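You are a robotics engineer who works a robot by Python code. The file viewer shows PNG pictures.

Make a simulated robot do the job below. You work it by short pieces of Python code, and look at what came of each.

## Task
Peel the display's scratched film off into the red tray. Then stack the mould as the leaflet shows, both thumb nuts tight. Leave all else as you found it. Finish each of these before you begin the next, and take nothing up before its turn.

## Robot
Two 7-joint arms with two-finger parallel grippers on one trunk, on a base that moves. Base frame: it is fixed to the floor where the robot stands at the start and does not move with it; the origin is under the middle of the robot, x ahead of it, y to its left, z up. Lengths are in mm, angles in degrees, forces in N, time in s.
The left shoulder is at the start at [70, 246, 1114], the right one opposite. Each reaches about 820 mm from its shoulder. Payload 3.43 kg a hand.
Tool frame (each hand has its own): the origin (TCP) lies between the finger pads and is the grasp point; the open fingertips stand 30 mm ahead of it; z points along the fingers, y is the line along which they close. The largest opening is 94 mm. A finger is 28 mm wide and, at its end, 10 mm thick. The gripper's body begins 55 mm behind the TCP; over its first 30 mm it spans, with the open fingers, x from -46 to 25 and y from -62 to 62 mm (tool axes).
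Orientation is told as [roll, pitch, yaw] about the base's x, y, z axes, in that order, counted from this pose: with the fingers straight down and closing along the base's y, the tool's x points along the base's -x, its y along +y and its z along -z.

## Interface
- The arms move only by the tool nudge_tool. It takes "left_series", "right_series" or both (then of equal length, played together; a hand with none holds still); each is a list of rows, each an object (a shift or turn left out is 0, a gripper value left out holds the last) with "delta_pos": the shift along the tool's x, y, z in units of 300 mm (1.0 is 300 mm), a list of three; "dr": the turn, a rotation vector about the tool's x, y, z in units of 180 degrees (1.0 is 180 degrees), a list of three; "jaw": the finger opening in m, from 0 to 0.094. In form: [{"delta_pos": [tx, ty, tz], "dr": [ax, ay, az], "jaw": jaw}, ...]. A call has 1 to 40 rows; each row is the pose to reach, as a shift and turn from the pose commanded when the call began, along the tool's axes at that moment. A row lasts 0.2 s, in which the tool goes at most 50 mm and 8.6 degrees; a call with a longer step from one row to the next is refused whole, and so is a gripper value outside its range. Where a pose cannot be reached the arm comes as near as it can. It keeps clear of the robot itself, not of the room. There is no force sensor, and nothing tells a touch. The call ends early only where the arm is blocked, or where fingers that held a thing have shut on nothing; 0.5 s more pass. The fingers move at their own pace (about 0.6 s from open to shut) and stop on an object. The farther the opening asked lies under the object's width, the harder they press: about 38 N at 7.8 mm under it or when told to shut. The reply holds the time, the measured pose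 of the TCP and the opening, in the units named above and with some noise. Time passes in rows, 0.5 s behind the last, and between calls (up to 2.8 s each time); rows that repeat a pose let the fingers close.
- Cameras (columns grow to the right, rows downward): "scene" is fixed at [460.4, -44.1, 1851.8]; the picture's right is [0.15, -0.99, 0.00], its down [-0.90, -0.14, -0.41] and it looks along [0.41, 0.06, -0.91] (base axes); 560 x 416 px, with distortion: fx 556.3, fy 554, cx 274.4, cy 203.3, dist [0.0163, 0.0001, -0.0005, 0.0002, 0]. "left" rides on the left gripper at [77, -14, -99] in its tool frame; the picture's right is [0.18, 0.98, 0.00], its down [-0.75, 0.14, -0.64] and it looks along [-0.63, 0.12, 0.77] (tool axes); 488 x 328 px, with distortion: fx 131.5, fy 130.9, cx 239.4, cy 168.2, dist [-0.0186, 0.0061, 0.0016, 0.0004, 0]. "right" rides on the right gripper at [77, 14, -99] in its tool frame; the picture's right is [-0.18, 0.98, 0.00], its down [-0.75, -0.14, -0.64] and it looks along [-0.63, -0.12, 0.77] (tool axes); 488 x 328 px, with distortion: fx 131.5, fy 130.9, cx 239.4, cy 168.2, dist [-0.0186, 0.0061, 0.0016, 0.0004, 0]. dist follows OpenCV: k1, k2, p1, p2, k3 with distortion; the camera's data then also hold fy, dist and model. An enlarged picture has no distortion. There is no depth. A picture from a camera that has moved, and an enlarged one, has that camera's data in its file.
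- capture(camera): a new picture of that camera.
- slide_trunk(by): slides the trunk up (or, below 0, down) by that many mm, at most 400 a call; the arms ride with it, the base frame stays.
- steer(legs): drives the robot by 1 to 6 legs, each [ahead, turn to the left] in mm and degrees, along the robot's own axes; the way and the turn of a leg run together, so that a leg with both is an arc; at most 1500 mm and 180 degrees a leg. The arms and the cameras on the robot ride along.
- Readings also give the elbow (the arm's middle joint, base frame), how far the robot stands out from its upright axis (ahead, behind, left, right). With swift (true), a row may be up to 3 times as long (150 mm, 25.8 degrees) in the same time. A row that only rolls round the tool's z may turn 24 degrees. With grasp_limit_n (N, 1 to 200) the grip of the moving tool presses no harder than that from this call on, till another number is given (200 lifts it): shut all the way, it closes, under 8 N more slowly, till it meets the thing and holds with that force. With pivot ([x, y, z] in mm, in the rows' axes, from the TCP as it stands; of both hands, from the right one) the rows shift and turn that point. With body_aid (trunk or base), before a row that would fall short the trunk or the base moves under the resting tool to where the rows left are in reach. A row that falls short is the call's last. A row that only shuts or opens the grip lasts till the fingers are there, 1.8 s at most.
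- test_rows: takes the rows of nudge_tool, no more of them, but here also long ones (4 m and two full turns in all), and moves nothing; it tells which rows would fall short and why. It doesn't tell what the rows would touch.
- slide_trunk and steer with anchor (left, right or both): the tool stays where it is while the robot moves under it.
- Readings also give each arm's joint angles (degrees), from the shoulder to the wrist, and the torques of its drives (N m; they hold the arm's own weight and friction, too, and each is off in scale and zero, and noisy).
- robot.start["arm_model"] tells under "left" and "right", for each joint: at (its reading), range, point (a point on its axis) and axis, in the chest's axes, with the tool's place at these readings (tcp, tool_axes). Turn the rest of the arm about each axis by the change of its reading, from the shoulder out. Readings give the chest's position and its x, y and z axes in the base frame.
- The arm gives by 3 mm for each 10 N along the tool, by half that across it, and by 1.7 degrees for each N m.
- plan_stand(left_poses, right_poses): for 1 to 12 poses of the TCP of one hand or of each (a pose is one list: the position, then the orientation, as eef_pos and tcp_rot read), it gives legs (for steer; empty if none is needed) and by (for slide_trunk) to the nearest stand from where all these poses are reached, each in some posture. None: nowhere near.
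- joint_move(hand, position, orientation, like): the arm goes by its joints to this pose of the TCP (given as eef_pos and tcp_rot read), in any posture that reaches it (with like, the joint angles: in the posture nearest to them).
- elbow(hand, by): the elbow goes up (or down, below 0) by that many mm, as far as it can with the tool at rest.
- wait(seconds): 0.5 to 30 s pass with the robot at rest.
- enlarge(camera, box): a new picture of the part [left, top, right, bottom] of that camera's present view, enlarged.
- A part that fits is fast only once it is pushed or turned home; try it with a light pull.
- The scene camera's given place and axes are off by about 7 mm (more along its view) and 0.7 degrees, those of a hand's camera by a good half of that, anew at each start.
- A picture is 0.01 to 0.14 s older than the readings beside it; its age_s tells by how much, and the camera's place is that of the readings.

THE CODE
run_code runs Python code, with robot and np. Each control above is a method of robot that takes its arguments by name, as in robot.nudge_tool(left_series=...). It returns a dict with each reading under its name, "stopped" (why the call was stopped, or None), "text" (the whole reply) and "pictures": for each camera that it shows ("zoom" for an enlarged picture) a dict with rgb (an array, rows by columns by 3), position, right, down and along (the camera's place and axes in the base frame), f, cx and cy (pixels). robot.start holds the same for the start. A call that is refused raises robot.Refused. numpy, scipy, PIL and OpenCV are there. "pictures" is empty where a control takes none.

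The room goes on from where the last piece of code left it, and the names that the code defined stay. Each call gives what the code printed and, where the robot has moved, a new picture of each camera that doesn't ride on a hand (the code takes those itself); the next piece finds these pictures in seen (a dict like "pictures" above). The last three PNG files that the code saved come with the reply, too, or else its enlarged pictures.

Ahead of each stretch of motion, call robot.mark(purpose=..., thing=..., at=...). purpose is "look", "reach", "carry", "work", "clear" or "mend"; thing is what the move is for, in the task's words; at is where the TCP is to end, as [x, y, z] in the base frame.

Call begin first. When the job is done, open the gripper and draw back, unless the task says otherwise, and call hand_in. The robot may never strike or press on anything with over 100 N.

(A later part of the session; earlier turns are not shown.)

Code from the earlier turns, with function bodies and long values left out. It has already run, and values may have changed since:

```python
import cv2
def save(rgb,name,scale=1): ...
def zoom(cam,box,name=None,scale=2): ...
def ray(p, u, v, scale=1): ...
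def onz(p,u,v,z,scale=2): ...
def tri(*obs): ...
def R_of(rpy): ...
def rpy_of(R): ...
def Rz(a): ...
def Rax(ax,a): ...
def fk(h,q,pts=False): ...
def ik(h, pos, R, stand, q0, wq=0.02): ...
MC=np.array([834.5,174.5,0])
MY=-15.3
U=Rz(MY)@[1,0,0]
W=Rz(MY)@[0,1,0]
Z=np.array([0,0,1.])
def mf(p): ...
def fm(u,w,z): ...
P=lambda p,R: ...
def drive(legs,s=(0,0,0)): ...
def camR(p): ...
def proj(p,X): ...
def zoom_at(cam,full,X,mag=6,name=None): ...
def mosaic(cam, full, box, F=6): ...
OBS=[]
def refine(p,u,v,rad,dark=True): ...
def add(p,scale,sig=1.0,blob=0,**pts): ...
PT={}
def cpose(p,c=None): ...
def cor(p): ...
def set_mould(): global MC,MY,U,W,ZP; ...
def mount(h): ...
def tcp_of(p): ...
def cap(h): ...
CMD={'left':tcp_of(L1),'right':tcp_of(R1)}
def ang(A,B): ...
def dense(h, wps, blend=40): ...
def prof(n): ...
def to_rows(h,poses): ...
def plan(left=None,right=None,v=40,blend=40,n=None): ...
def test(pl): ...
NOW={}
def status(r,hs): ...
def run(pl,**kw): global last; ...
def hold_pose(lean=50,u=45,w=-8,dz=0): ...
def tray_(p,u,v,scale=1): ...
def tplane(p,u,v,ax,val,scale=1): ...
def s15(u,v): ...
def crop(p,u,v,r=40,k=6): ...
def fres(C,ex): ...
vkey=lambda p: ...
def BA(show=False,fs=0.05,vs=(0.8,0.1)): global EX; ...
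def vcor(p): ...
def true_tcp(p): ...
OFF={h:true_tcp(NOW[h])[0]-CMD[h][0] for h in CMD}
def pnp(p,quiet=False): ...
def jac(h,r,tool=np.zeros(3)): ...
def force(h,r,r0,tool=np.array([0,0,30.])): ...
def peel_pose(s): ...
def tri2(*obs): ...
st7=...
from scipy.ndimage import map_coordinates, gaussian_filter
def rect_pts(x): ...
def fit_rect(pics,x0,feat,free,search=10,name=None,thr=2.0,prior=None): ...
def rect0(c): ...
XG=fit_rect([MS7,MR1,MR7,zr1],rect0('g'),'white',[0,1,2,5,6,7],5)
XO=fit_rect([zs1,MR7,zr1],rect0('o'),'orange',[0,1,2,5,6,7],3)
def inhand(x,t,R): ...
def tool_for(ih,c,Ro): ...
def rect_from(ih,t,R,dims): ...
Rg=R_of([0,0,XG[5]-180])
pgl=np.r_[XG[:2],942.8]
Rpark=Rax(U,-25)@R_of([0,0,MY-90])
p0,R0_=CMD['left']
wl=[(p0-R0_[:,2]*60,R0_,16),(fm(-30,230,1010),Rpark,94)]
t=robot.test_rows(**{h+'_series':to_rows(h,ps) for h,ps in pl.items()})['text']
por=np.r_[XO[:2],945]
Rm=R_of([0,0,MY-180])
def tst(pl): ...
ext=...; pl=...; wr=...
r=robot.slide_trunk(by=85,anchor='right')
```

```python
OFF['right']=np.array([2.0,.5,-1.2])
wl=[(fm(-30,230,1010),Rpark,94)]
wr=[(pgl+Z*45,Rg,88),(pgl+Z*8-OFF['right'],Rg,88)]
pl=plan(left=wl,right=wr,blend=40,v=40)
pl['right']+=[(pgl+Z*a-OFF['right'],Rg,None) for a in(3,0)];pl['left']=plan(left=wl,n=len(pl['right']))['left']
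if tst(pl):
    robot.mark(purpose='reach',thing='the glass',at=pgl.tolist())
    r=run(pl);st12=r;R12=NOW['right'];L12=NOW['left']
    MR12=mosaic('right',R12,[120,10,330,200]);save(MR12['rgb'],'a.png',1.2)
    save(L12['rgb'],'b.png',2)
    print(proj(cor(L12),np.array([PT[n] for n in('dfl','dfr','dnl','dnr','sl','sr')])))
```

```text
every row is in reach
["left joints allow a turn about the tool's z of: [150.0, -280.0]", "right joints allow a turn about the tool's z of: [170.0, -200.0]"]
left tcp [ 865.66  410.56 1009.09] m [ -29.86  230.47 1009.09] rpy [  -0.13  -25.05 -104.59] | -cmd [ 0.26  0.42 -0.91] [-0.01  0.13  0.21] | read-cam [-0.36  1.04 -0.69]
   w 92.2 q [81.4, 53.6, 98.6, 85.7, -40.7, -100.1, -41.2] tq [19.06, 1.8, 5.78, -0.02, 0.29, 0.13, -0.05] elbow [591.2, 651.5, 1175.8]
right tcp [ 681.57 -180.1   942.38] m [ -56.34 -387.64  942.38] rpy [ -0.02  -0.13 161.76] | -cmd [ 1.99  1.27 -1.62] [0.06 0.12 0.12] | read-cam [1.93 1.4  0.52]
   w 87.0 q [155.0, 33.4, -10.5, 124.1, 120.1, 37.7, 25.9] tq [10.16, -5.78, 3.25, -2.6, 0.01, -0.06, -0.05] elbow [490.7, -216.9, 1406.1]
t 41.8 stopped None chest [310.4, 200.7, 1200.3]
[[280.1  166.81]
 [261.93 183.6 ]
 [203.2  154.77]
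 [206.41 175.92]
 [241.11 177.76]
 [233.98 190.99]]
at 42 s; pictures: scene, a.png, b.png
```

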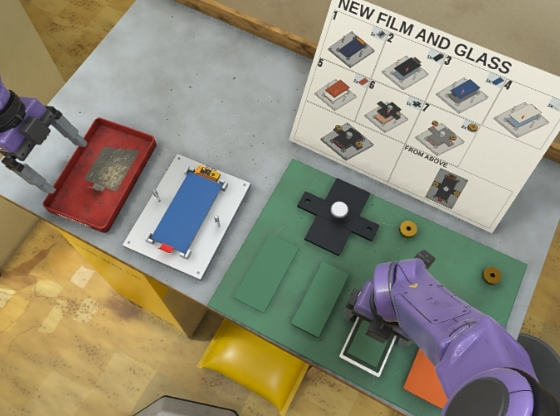

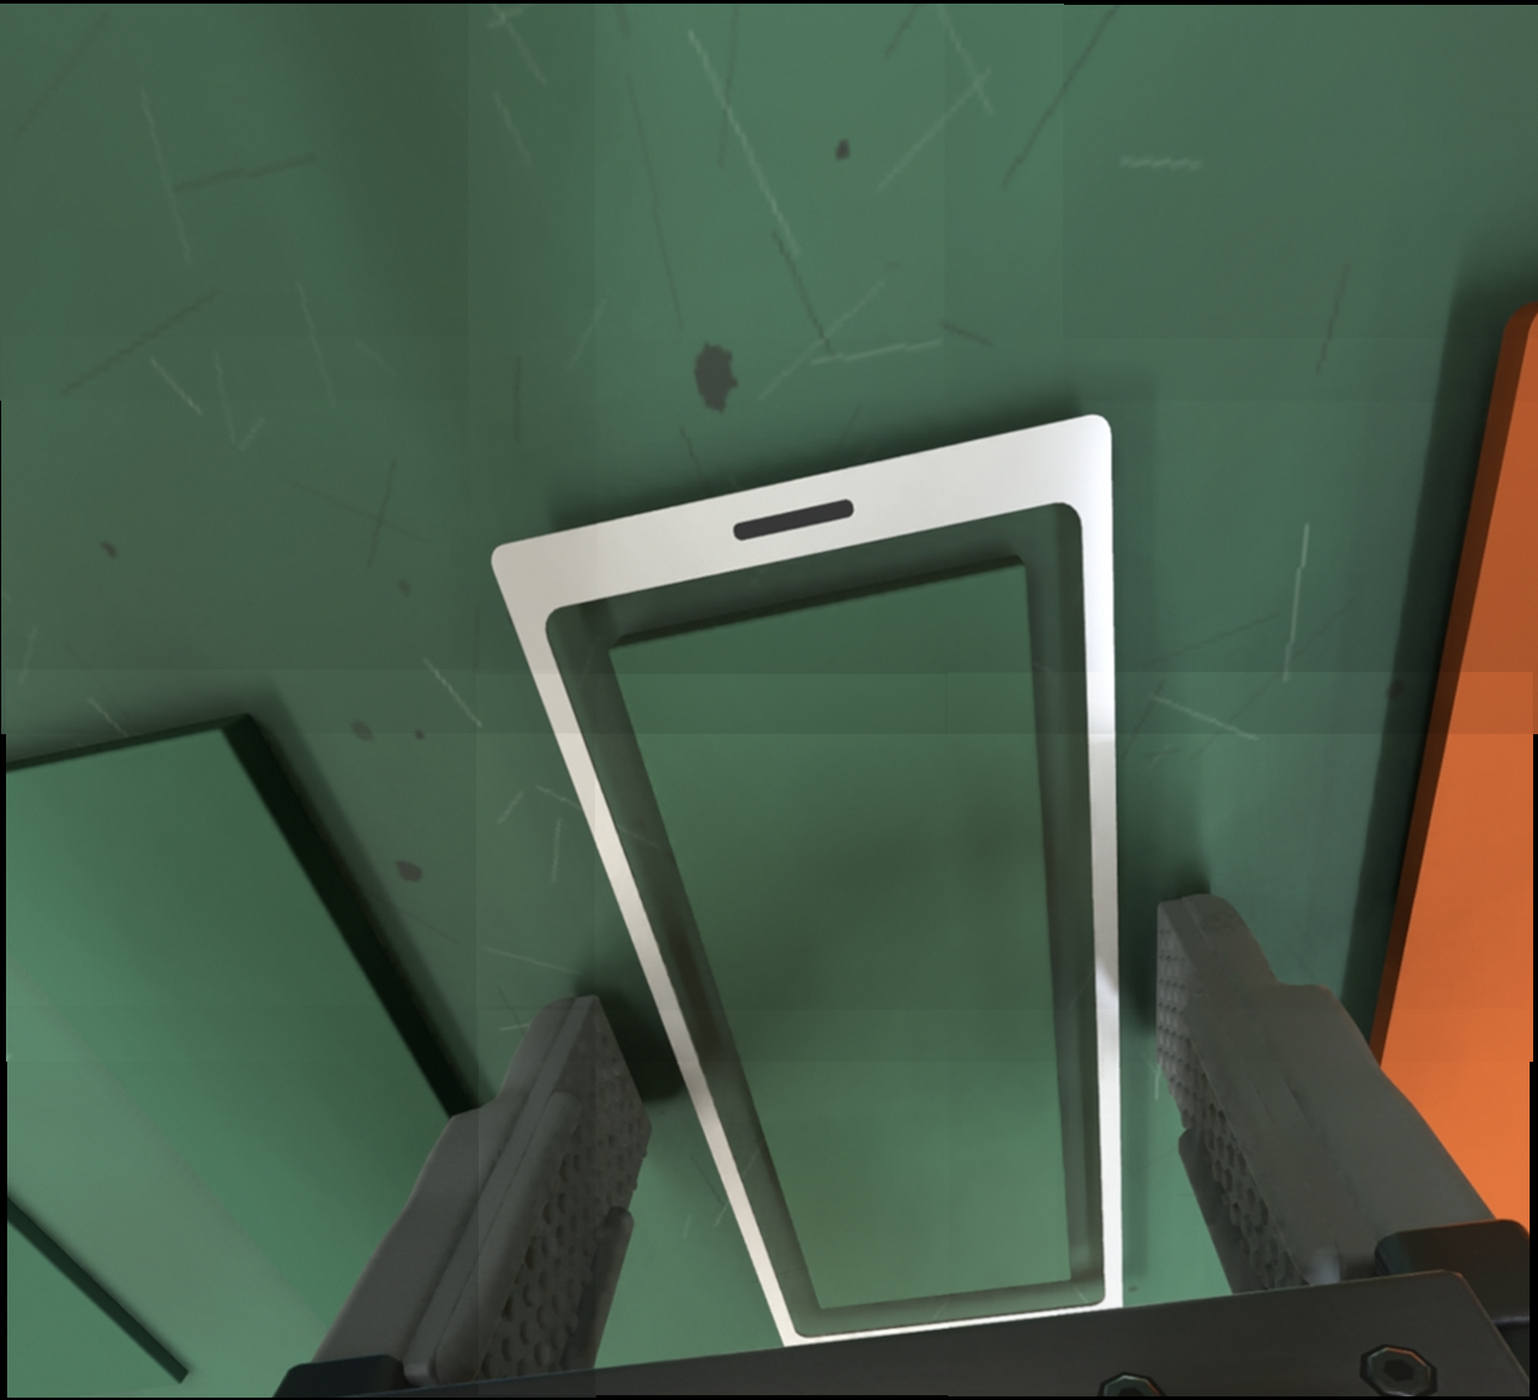

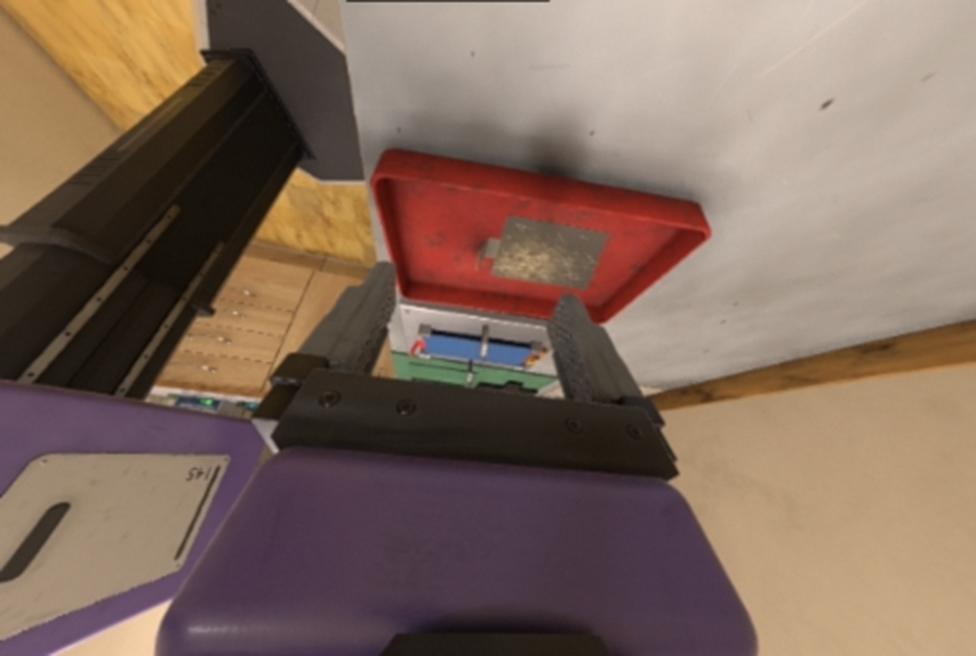

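```python
add(MR12,1.2,1,sp4=(715,377),sp6=(843,150),slot=(793,520))
Xa=fit_rect([MR12],XG,'white',[0,1,2,5],8)
t,R=tcp_of(MR12);print(inhand(Xa,t,R)[0], Xa-XG)
Xa=fit_rect([MR12],XG,'white',[0,1,2,3,4,5],8)
print(inhand(Xa,t,R)[0])
print(tplane(MR12,595,995,2,29.84,1.2),tplane(MR12,1159,903,2,29.84,1.2))
ML12=mosaic('left',L12,[195,145,285,200]);save(ML12['rgb'][::-1,::-1],'b.png',2.5)
```

```text
rect [ 682.75 -182.25  915.69    0.      0.    -18.38  150.23   71.65] m [ -54.65 -389.42  915.69] n [[40, 40, 0, 20]] mad 0.02 sd [0.13 0.05 0.08 0.03]
[ 1.86  1.69 26.69] [ 1.17 -1.39 -0.18  0.    0.   -0.01  0.    0.  ]
rect [ 682.76 -182.3   915.64    0.29    0.04  -18.38  150.23   71.65] m [ -54.63 -389.46  915.64] n [[40, 40, 0, 20]] mad 0.01 sd [0.24 0.08 0.09 0.21 0.11 0.03]
[ 1.88  1.73 26.74]
[ 13.73 -44.3   29.84] [13.75 44.26 29.84]
at 42 s; pictures: b.png
```

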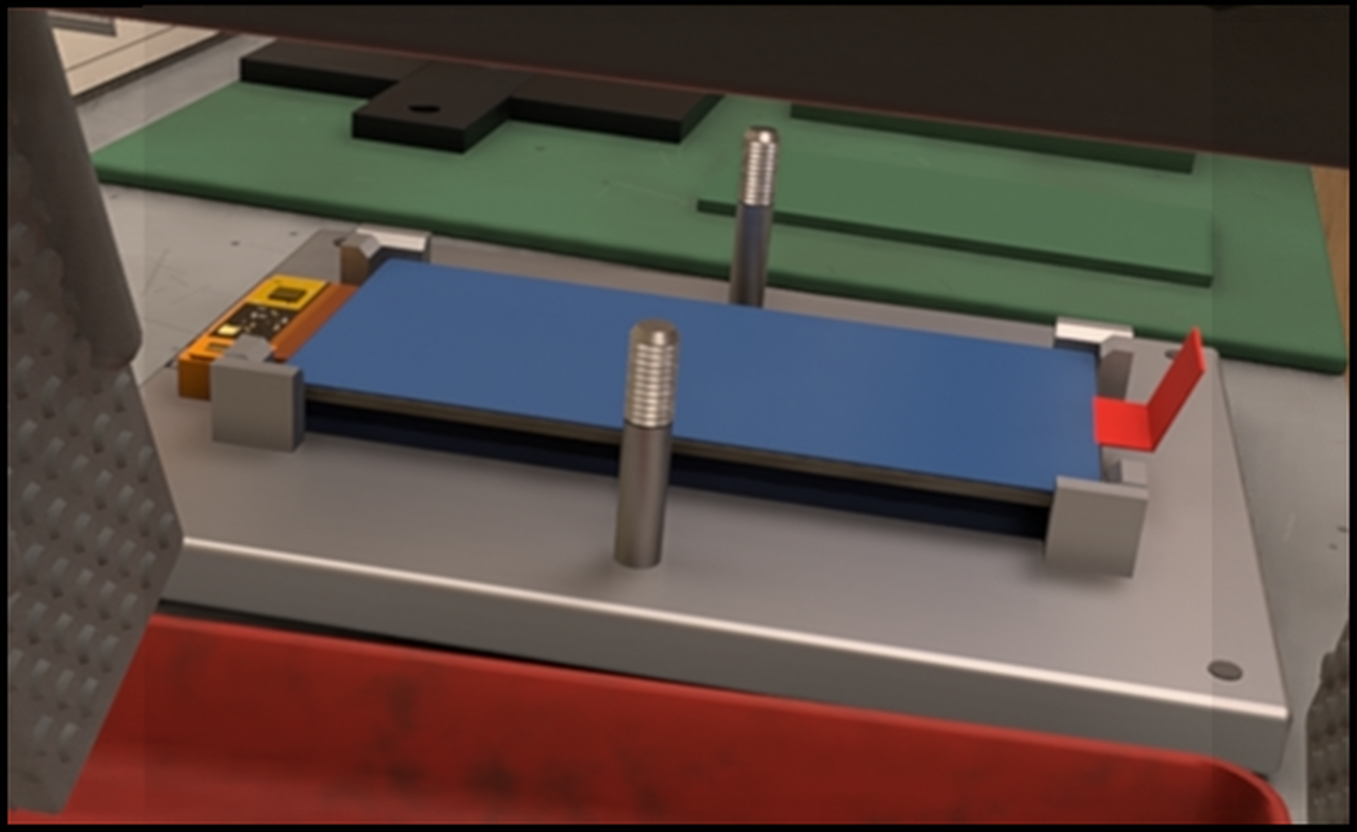

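```python
p0,R0_=CMD['right']
r=run({'right':[(p0,R0_,0)]},grasp_limit_n=7.5);st13=r
MR13=mosaic('right',NOW['right'],[175,55,290,195]);save(MR13['rgb'],'a.png',1.3)
Xa=fit_rect([MR13],XG,'white',[0,1,2,3,4,5],8);t,R=tcp_of(MR13);IH=inhand(Xa,t,R);print(IH[0])
```

```text
["right joints allow a turn about the tool's z of: [170.0, -200.0]"]
right tcp [ 681.33 -180.5   942.51] m [ -56.47 -388.09  942.51] rpy [ -0.02  -0.15 161.76] | -cmd [ 1.75  0.87 -1.49] [0.06 0.14 0.12] | read-cam [1.87 1.4  0.49]
   w 71.1 q [155.1, 33.5, -10.6, 124.1, 120.0, 37.7, 25.9] tq [10.81, -5.11, 2.73, -2.85, -0.05, -0.18, -0.05] elbow [491.3, -217.0, 1404.0]
t 43.5 stopped None chest [310.5, 200.8, 1200.3]
rect [ 683.46 -181.2   916.26   -0.05    0.05  -18.23  150.23   71.65] m [ -54.23 -388.22  916.26] n [[40, 40, 0, 20]] mad 0.16 sd [0.26 0.09 0.11 0.23 0.12 0.03]
[ 2.31  0.01 26.24]
at 43 s; pictures: scene, a.png
```

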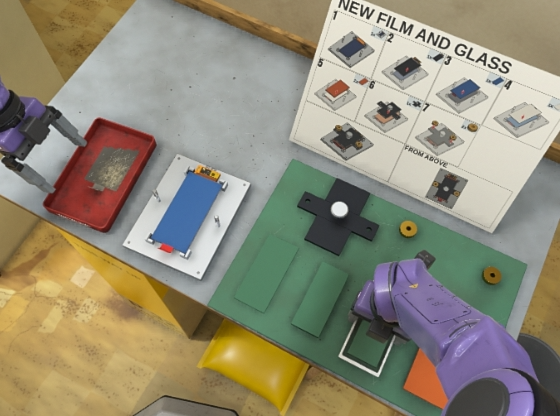

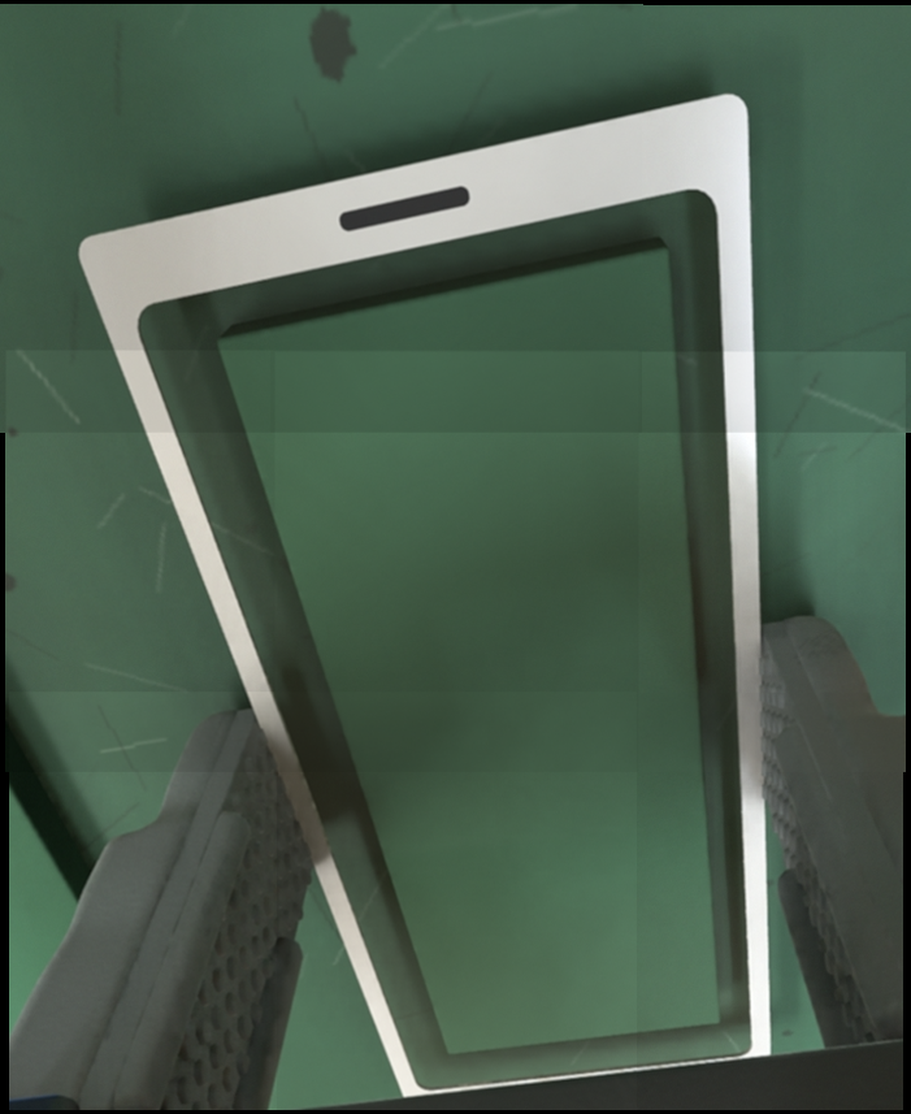

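```python
OFF['right']=np.array([.8,1.5,-.8])
pt,Rt=tool_for(IH,fm(0,0,936.5),Rz(MY));print(mf(pt),rpy_of(Rt));pt=pt-OFF['right']
p0,R0_=CMD['right']
pl=plan(right=[(p0+Z*35,),(np.r_[(pt-W*150)[:2],1004],Rt),(np.r_[pt[:2],1004],Rt),(pt,Rt)],blend=36,v=30)
print([mf(p).round(0).tolist() for p,_,_ in pl['right']])
if tst(pl):
    robot.mark(purpose='carry',thing='the glass onto the new film',at=fm(-2,0,956).tolist())
    r=run(pl);st14=r
    MR14=mosaic('right',NOW['right'],[125,10,330,200]);save(MR14['rgb'],'a.png',1.2)
    ML14=mosaic('left',cap('left'),[195,145,285,200]);save(ML14['rgb'][::-1,::-1],'b.png',2.5)
```

```text
[ -2.26  -0.02 962.74] [ -0.07  -0.1  165.13]
[[-58.0, -389.0, 950.0], [-58.0, -389.0, 965.0], [-55.0, -378.0, 980.0], [-49.0, -350.0, 983.0], [-42.0, -322.0, 986.0], [-36.0, -294.0, 989.0], [-29.0, -266.0, 992.0], [-23.0, -237.0, 995.0], [-16.0, -209.0, 998.0], [-10.0, -181.0, 1001.0], [-4.0, -153.0, 1003.0], [-3.0, -124.0, 1004.0], [-3.0, -95.0, 1004.0], [-3.0, -66.0, 1004.0], [-3.0, -37.0, 1004.0], [-3.0, -10.0, 1002.0], [-3.0, -2.0, 985.0], [-3.0, -2.0, 969.0], [-3.0, -2.0, 964.0]]
every row is in reach
["right joints allow a turn about the tool's z of: [80.0, -220.0]"]
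right tcp [835.42 180.86 963.35] m [ -0.18   0.7  963.35] rpy [ -0.13  -0.31 165.27] | -cmd [ 3.    1.67 -0.19] [0.11 0.19 0.13] | read-cam [-0.52 -0.76  0.85]
   w 71.1 q [124.1, -8.4, 33.2, 78.6, 134.7, 61.0, 40.9] tq [17.03, 5.09, 3.22, -5.12, 0.08, -0.06, -0.05] elbow [622.8, 0.7, 1340.1]
t 47.9 stopped None chest [310.0, 202.0, 1200.3]
at 48 s; pictures: scene, a.png, b.png
```

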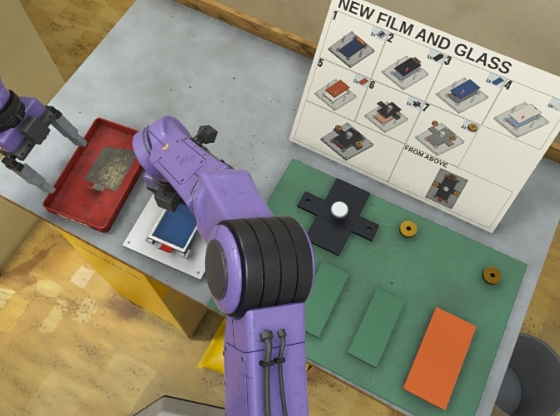

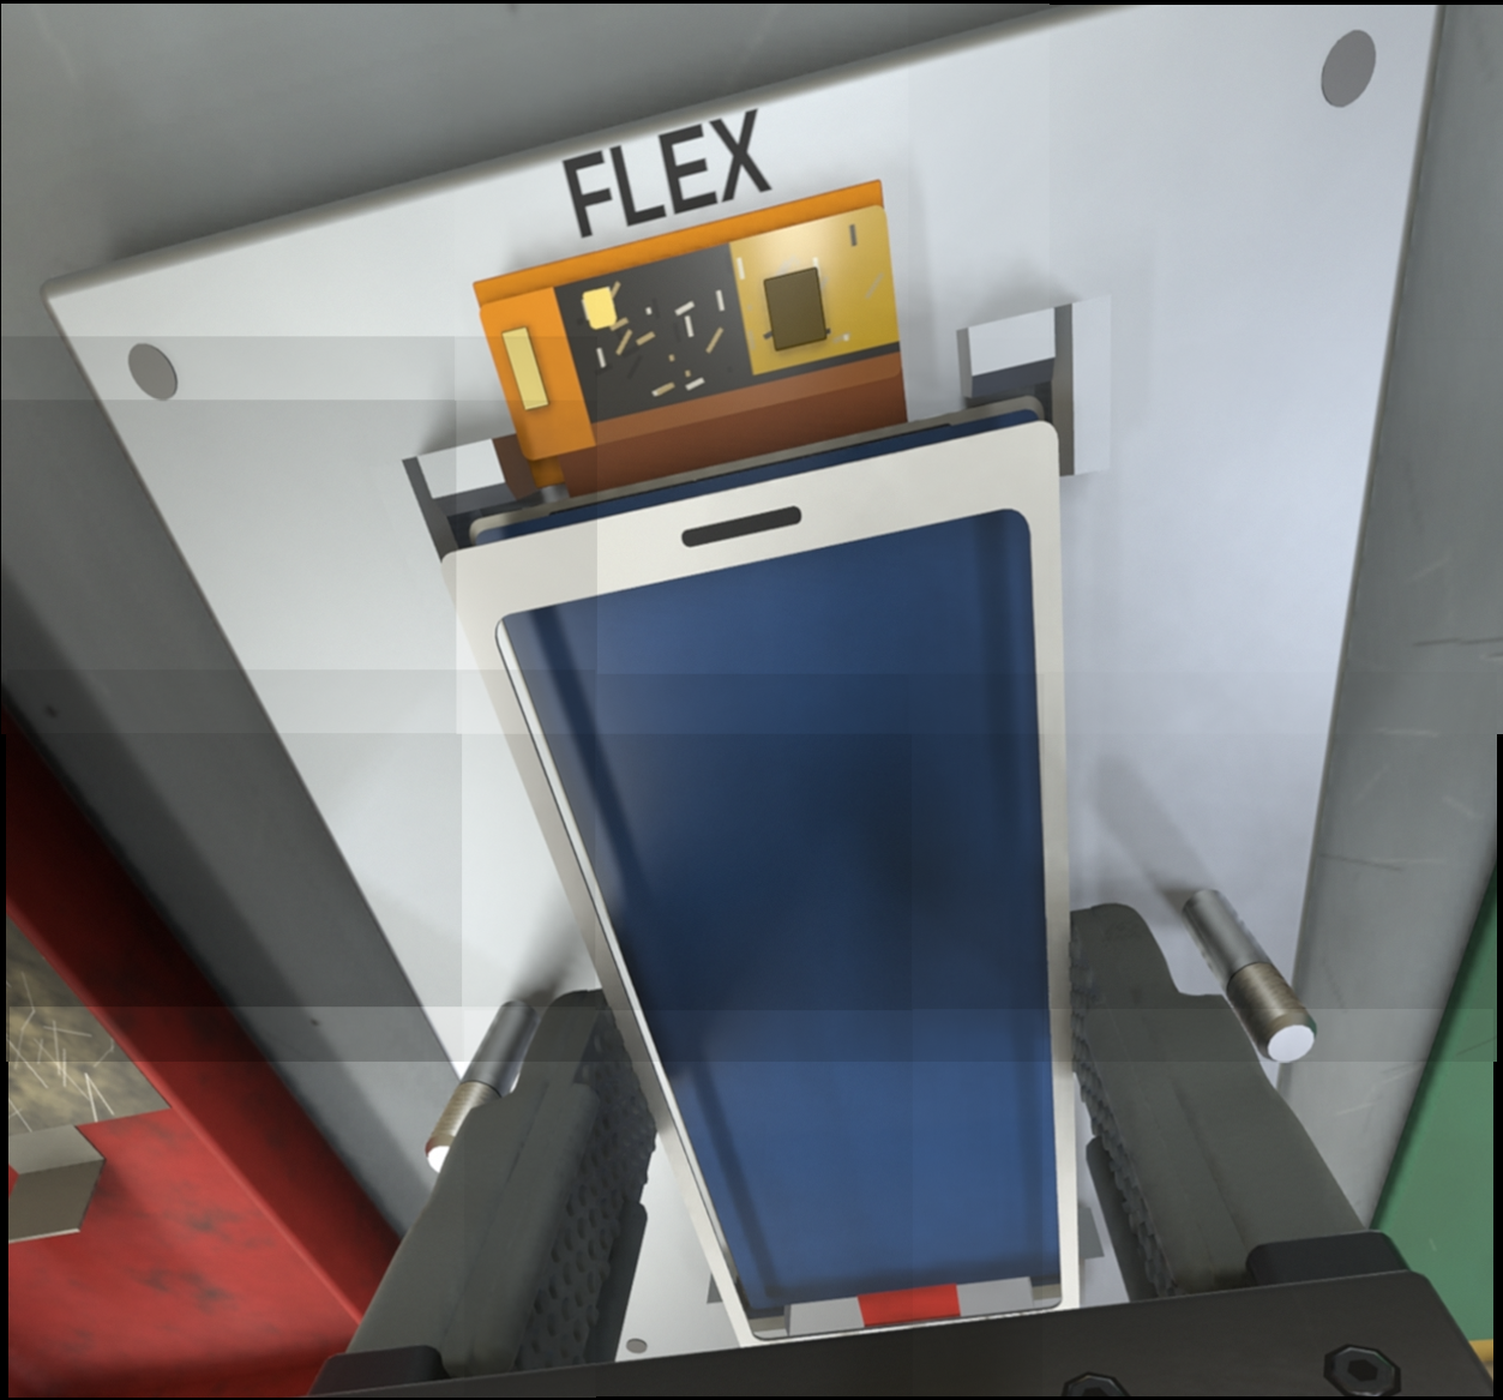

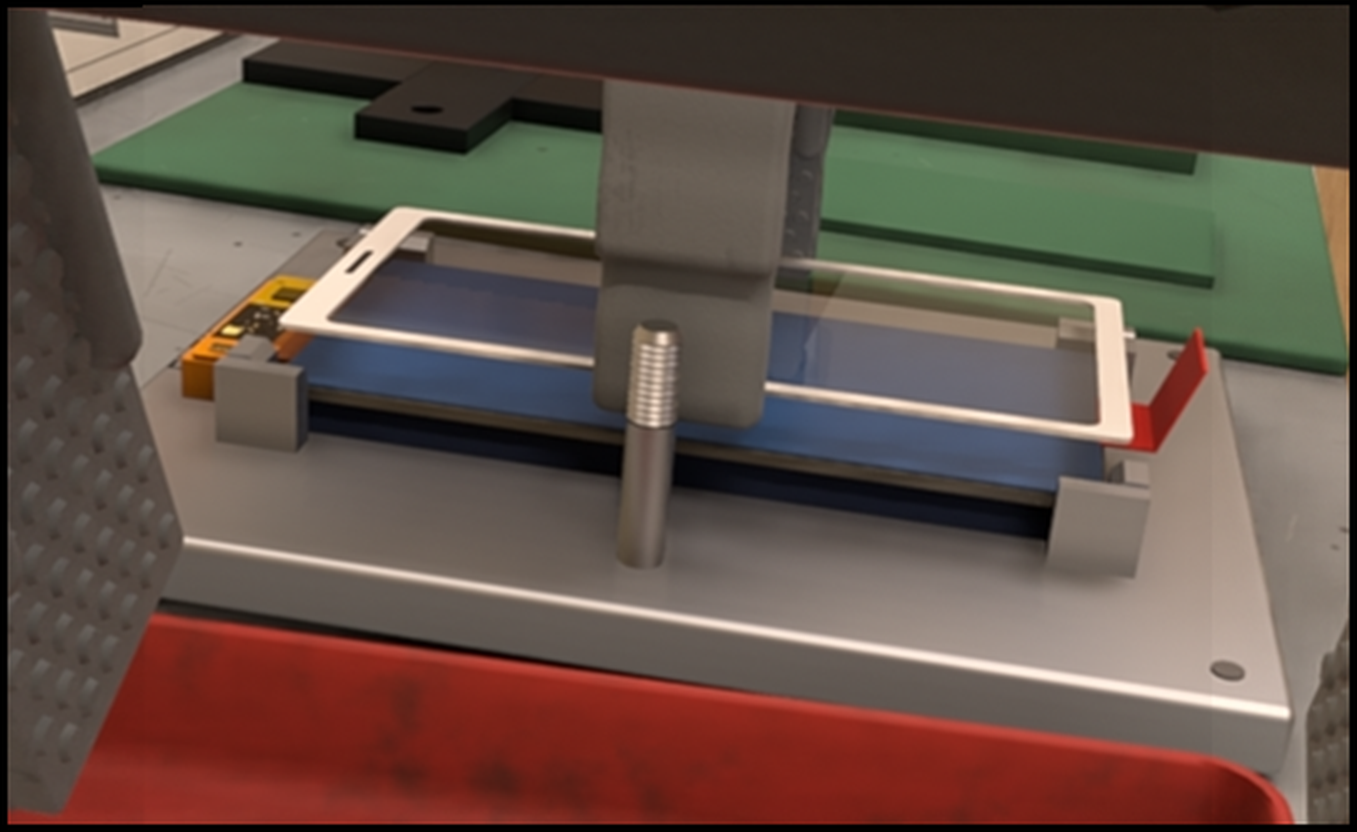

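```python
def flip(p,u,v,s=2.5):
    H,Wd=p['rgb'].shape[:2];return (Wd-1-((u+.5)/s-.5),H-1-((v+.5)/s-.5))
add(MR14,1.2,blob=40,dfr=(1349,68));add(MR14,1.2,blob=30,dfl=(153,371));add(MR14,1.2,blob=11,dnl=(637,1346))
add(MR14,1.2,1,sr=(1290,1043),chip=(796,308),Dfi=(1071,305),Dfo=(1110,295),Dni=(1074,474))
t14,Rt14=pnp(MR14)
add(ML14,1,blob=9,dnl=flip(ML14,1227,670));add(ML14,1,1,sl=flip(ML14,657,327),Ano=flip(ML14,1149,489),Afo=flip(ML14,1061,482))
add(ML14,1,1,sr=flip(ML14,762+3,132),chip=flip(ML14,287+3,293))
pnp(ML14)
x0=rect_from(IH,t14,Rt14,XG[6:]);print(x0,mf(x0[:3]),MY)
print('slot in hand before/after',tplane(MR13,404,208,2,26.2,1.3),tplane(MR14,741.5,526.5,2,26.2,1.2))
for n,(u,v),w in [('far-left',(277,326),35.8),('near-left',(1133,442),35.8),('far-right',(395,207),-35.8),('near-right',(1121,299),-35.8)]:
    o,d=ray(vcor(ML14),*flip(ML14,u,v));print(n,mf(o+d*((MC-o)@W+w+mf(x0[:3])[1])/(d@W)))
zs=zoom('scene',[130,205,215,268],'a.png')
```

```text
right 8 rms 1.97 true [835.06 180.23 963.42] [ -0.38   0.   963.42] [ -0.23  -0.31 165.27] true-cmd [ 2.63  1.04 -0.12] [0.21 0.17 0.13]
left 6 rms 1.49 true [ 865.58  412.11 1008.33] [ -30.33  231.95 1008.33] [  -0.06  -25.   -104.65] true-cmd [ 0.18  1.97 -1.67] [0.01 0.05 0.18]
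[837.17 179.77 937.17   0.16   0.22 -14.72 150.23  71.65] [  1.79   0.1  937.17] -14.856336464900368
slot in hand before/after [69.53 -0.03 26.2 ] [69.55  0.   26.2 ]
far-left [ 72.32  35.9  935.89]
near-left [-77.59  35.9  937.05]
far-right [ 73.2  -35.7  936.46]
near-right [-77.39 -35.7  937.63]
at 48 s; pictures: a.png
```

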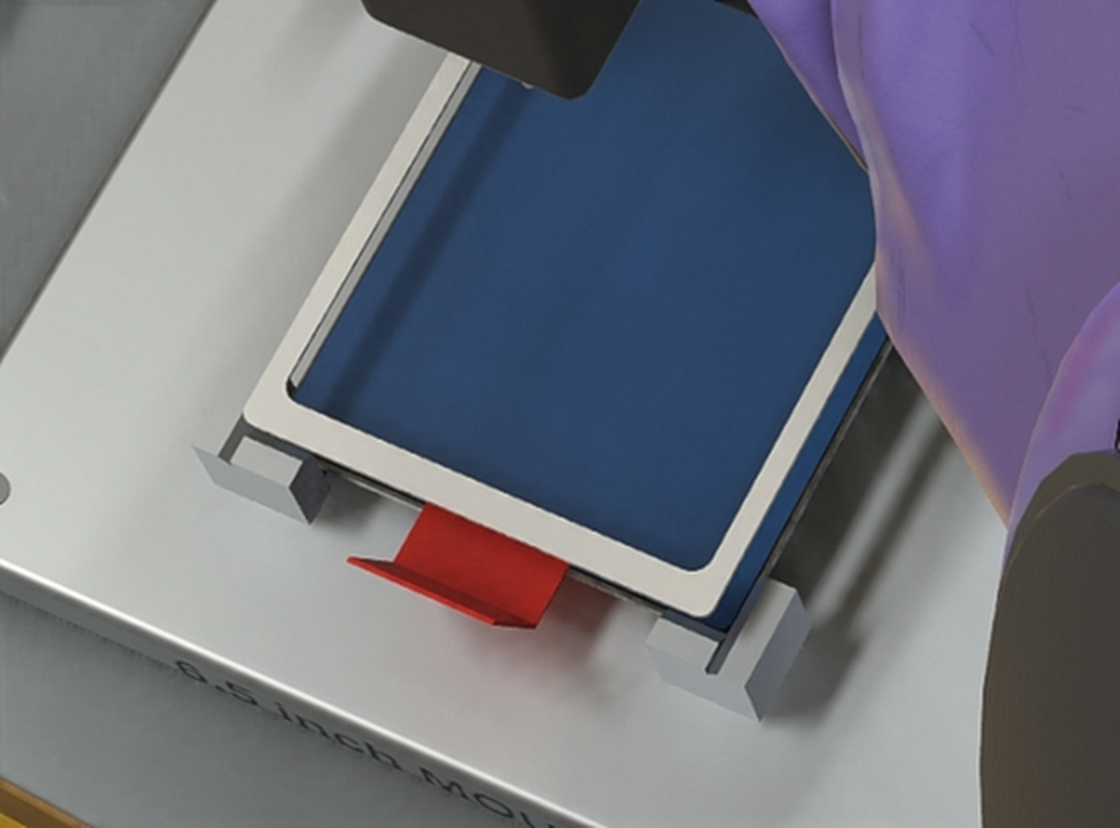

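```python
zs['cam']='scene'
print('slot from centre',Rz(-XG[5])@(PT['slot']-XG[:3]))
print('scene near corners',[mf(onz(cor(zs),u,v,937)) for u,v in[(240,417),(712,620)]])
x0[:3]-=U*4.1
m=dict(MR14);m['rgb']=MR14['rgb'][:1060]
Xa=fit_rect([m,ML14,zs],x0,'white',[0,1,2,3,4,5],4,name='a.png')
m=dict(MR13);m['rgb']=MR13['rgb'][:780];t,R=tcp_of(MR13);x1=rect_from((IH[0]-[4.1,0,0],IH[1]),t,R,XG[6:])
Xb=fit_rect([m],x1,'white',[0,1,2,5],8);IH=inhand(Xb,t,R);print(IH[0],mf(rect_from(IH,t14,Rt14,XG[6:])[:3]))
```

```text
slot from centre [71.45  0.04  0.13]
scene near corners [array([-77.08,  35.62, 937.  ]), array([-76.74, -36.14, 937.  ])]
rect [833.1  180.94 937.15  -0.33   0.27 -14.74 150.23  71.65] m [ -2.45   0.18 937.15] n [[13, 34, 20, 0], [34, 29, 19, 19], [16, 14, 0, 20]] mad 0.24 sd [0.03 0.03 0.06 0.1  0.07 0.03]
rect [ 679.36 -179.86  916.26   -0.05    0.05  -18.22  150.23   71.65] m [ -58.55 -387.97  916.26] n [[32, 36, 20, 0]] mad 0.02 sd [0.03 0.03 0.09 0.03]
[-2.01  0.02 26.26] [ -2.53   0.09 937.17]
at 48 s; pictures: a.png
```

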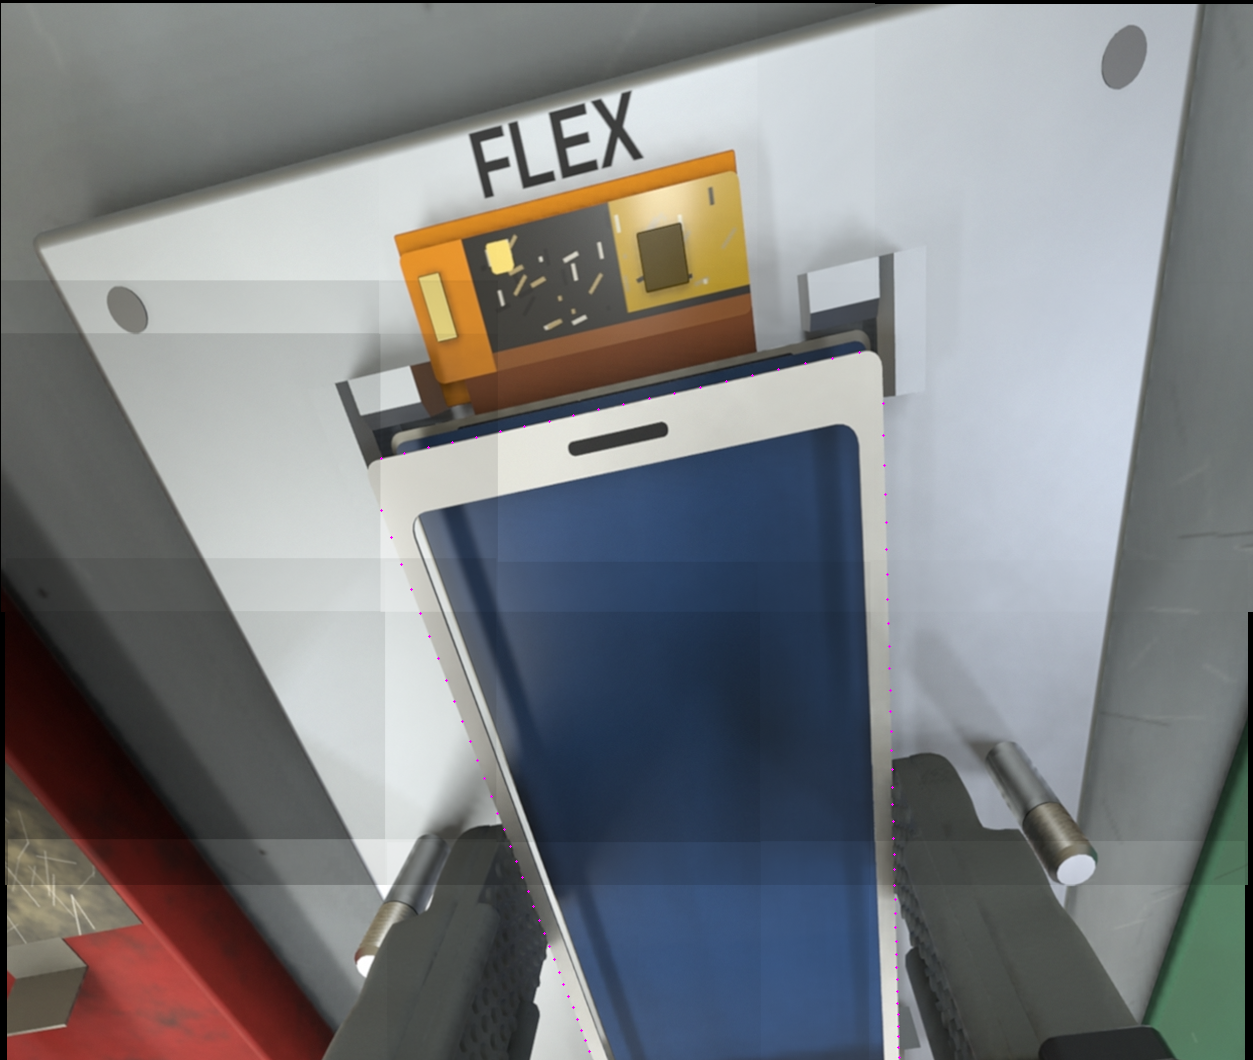

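```python
p0,R0_=CMD['right'];R1_=Rax(W,-.2)@Rz(-.1)@R0_;d=U*2.3-W*.2
r=run({'right':[(p0+d*a-Z*b,R1_,None) for a,b in((.7,1.5),(1,4),(1,6.5),(1,7.6))]});st15=r
MR15=mosaic('right',NOW['right'],[115,0,335,200]);save(MR15['rgb'],'a.png',1.1)
ML15=mosaic('left',cap('left'),[195,145,285,200]);save(ML15['rgb'][::-1,::-1],'b.png',2.5)
zs=zoom('scene',[130,205,215,268],'c.png');zs['cam']='scene'
def auto(p,names,size=3.0):
    q=vcor(p);g=p['rgb'].astype(float).mean(2)
    for n in names:
        X=PT[n];a=proj(q,X)
        if not(15<a[0]<g.shape[1]-15 and 15<a[1]<g.shape[0]-15): continue
        s=np.arange(-(size+2.2),size+2.21,.08);xx,yy=np.meshgrid(s,s);P=X+xx[...,None]*U+yy[...,None]*W;uv=proj(q,P)
        im=map_coordinates(g,[uv[...,1],uv[...,0]],order=1);m=len(s)//2
        c=np.median(im[m-8:m+9,m-8:m+9]);bg=np.median(np.r_[im[0],im[-1],im[:,0],im[:,-1]]);b=((im-bg)/(c-bg)>.5).astype('uint8')
        _,lab=cv2.connectedComponents(b);mm=lab==lab[m,m];rad=np.sqrt(mm.sum()/np.pi)*.08
        if abs(rad-size)<.45 and b[m,m]:
            uv=proj(q,X+xx[mm].mean()*U+yy[mm].mean()*W);OBS.append((n,p,uv[0],uv[1],.5))
        else: print('skip',n,round(rad,2))
auto(MR15,['dfl','dfr','dnl','dnr','sr']);t15,Rt15=pnp(MR15)
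x0=rect_from(IH,t15,Rt15,XG[6:]);print(mf(x0[:3]),x0)
m=dict(MR15);m['rgb']=MR15['rgb'][:1100]
Xa=fit_rect([m,zs],x0,'white',[0,1,2,5],4)
```

```text
["right joints allow a turn about the tool's z of: [80.0, -220.0]"]
right tcp [835.43 180.   955.15] m [  0.05  -0.13 955.15] rpy [ -0.3    0.17 165.22] | -cmd [ 0.83  1.58 -0.79] [ 0.21 -0.12  0.19] | read-cam [1.87 0.7  1.45]
   w 71.1 q [123.3, -8.5, 32.9, 78.7, 134.4, 59.6, 41.8] tq [15.94, 3.66, 3.17, -5.62, -0.07, 0.02, -0.1] elbow [623.3, 0.6, 1337.2]
t 49.0 stopped None chest [309.9, 201.9, 1200.3]
skip dnl 3.82
skip dnr 4.57
right 3 rms 0.27 true [835.8  179.64 956.02] [  0.5   -0.38 956.02] [ -0.42   0.18 165.23] true-cmd [1.21 1.23 0.08] [ 0.32 -0.16  0.2 ]
[ -1.43  -0.21 929.76] [833.98 180.3  929.76   0.35  -0.28 -14.75 150.23  71.65]
rect [834.03 180.34 929.94   0.35  -0.28 -14.76 150.23  71.65] m [ -1.39  -0.16 929.94] n [[11, 33, 20, 0], [15, 14, 0, 20]] mad 0.44 sd [0.03 0.04 0.21 0.04]
at 49 s; pictures: scene, a.png, b.png, c.png
```

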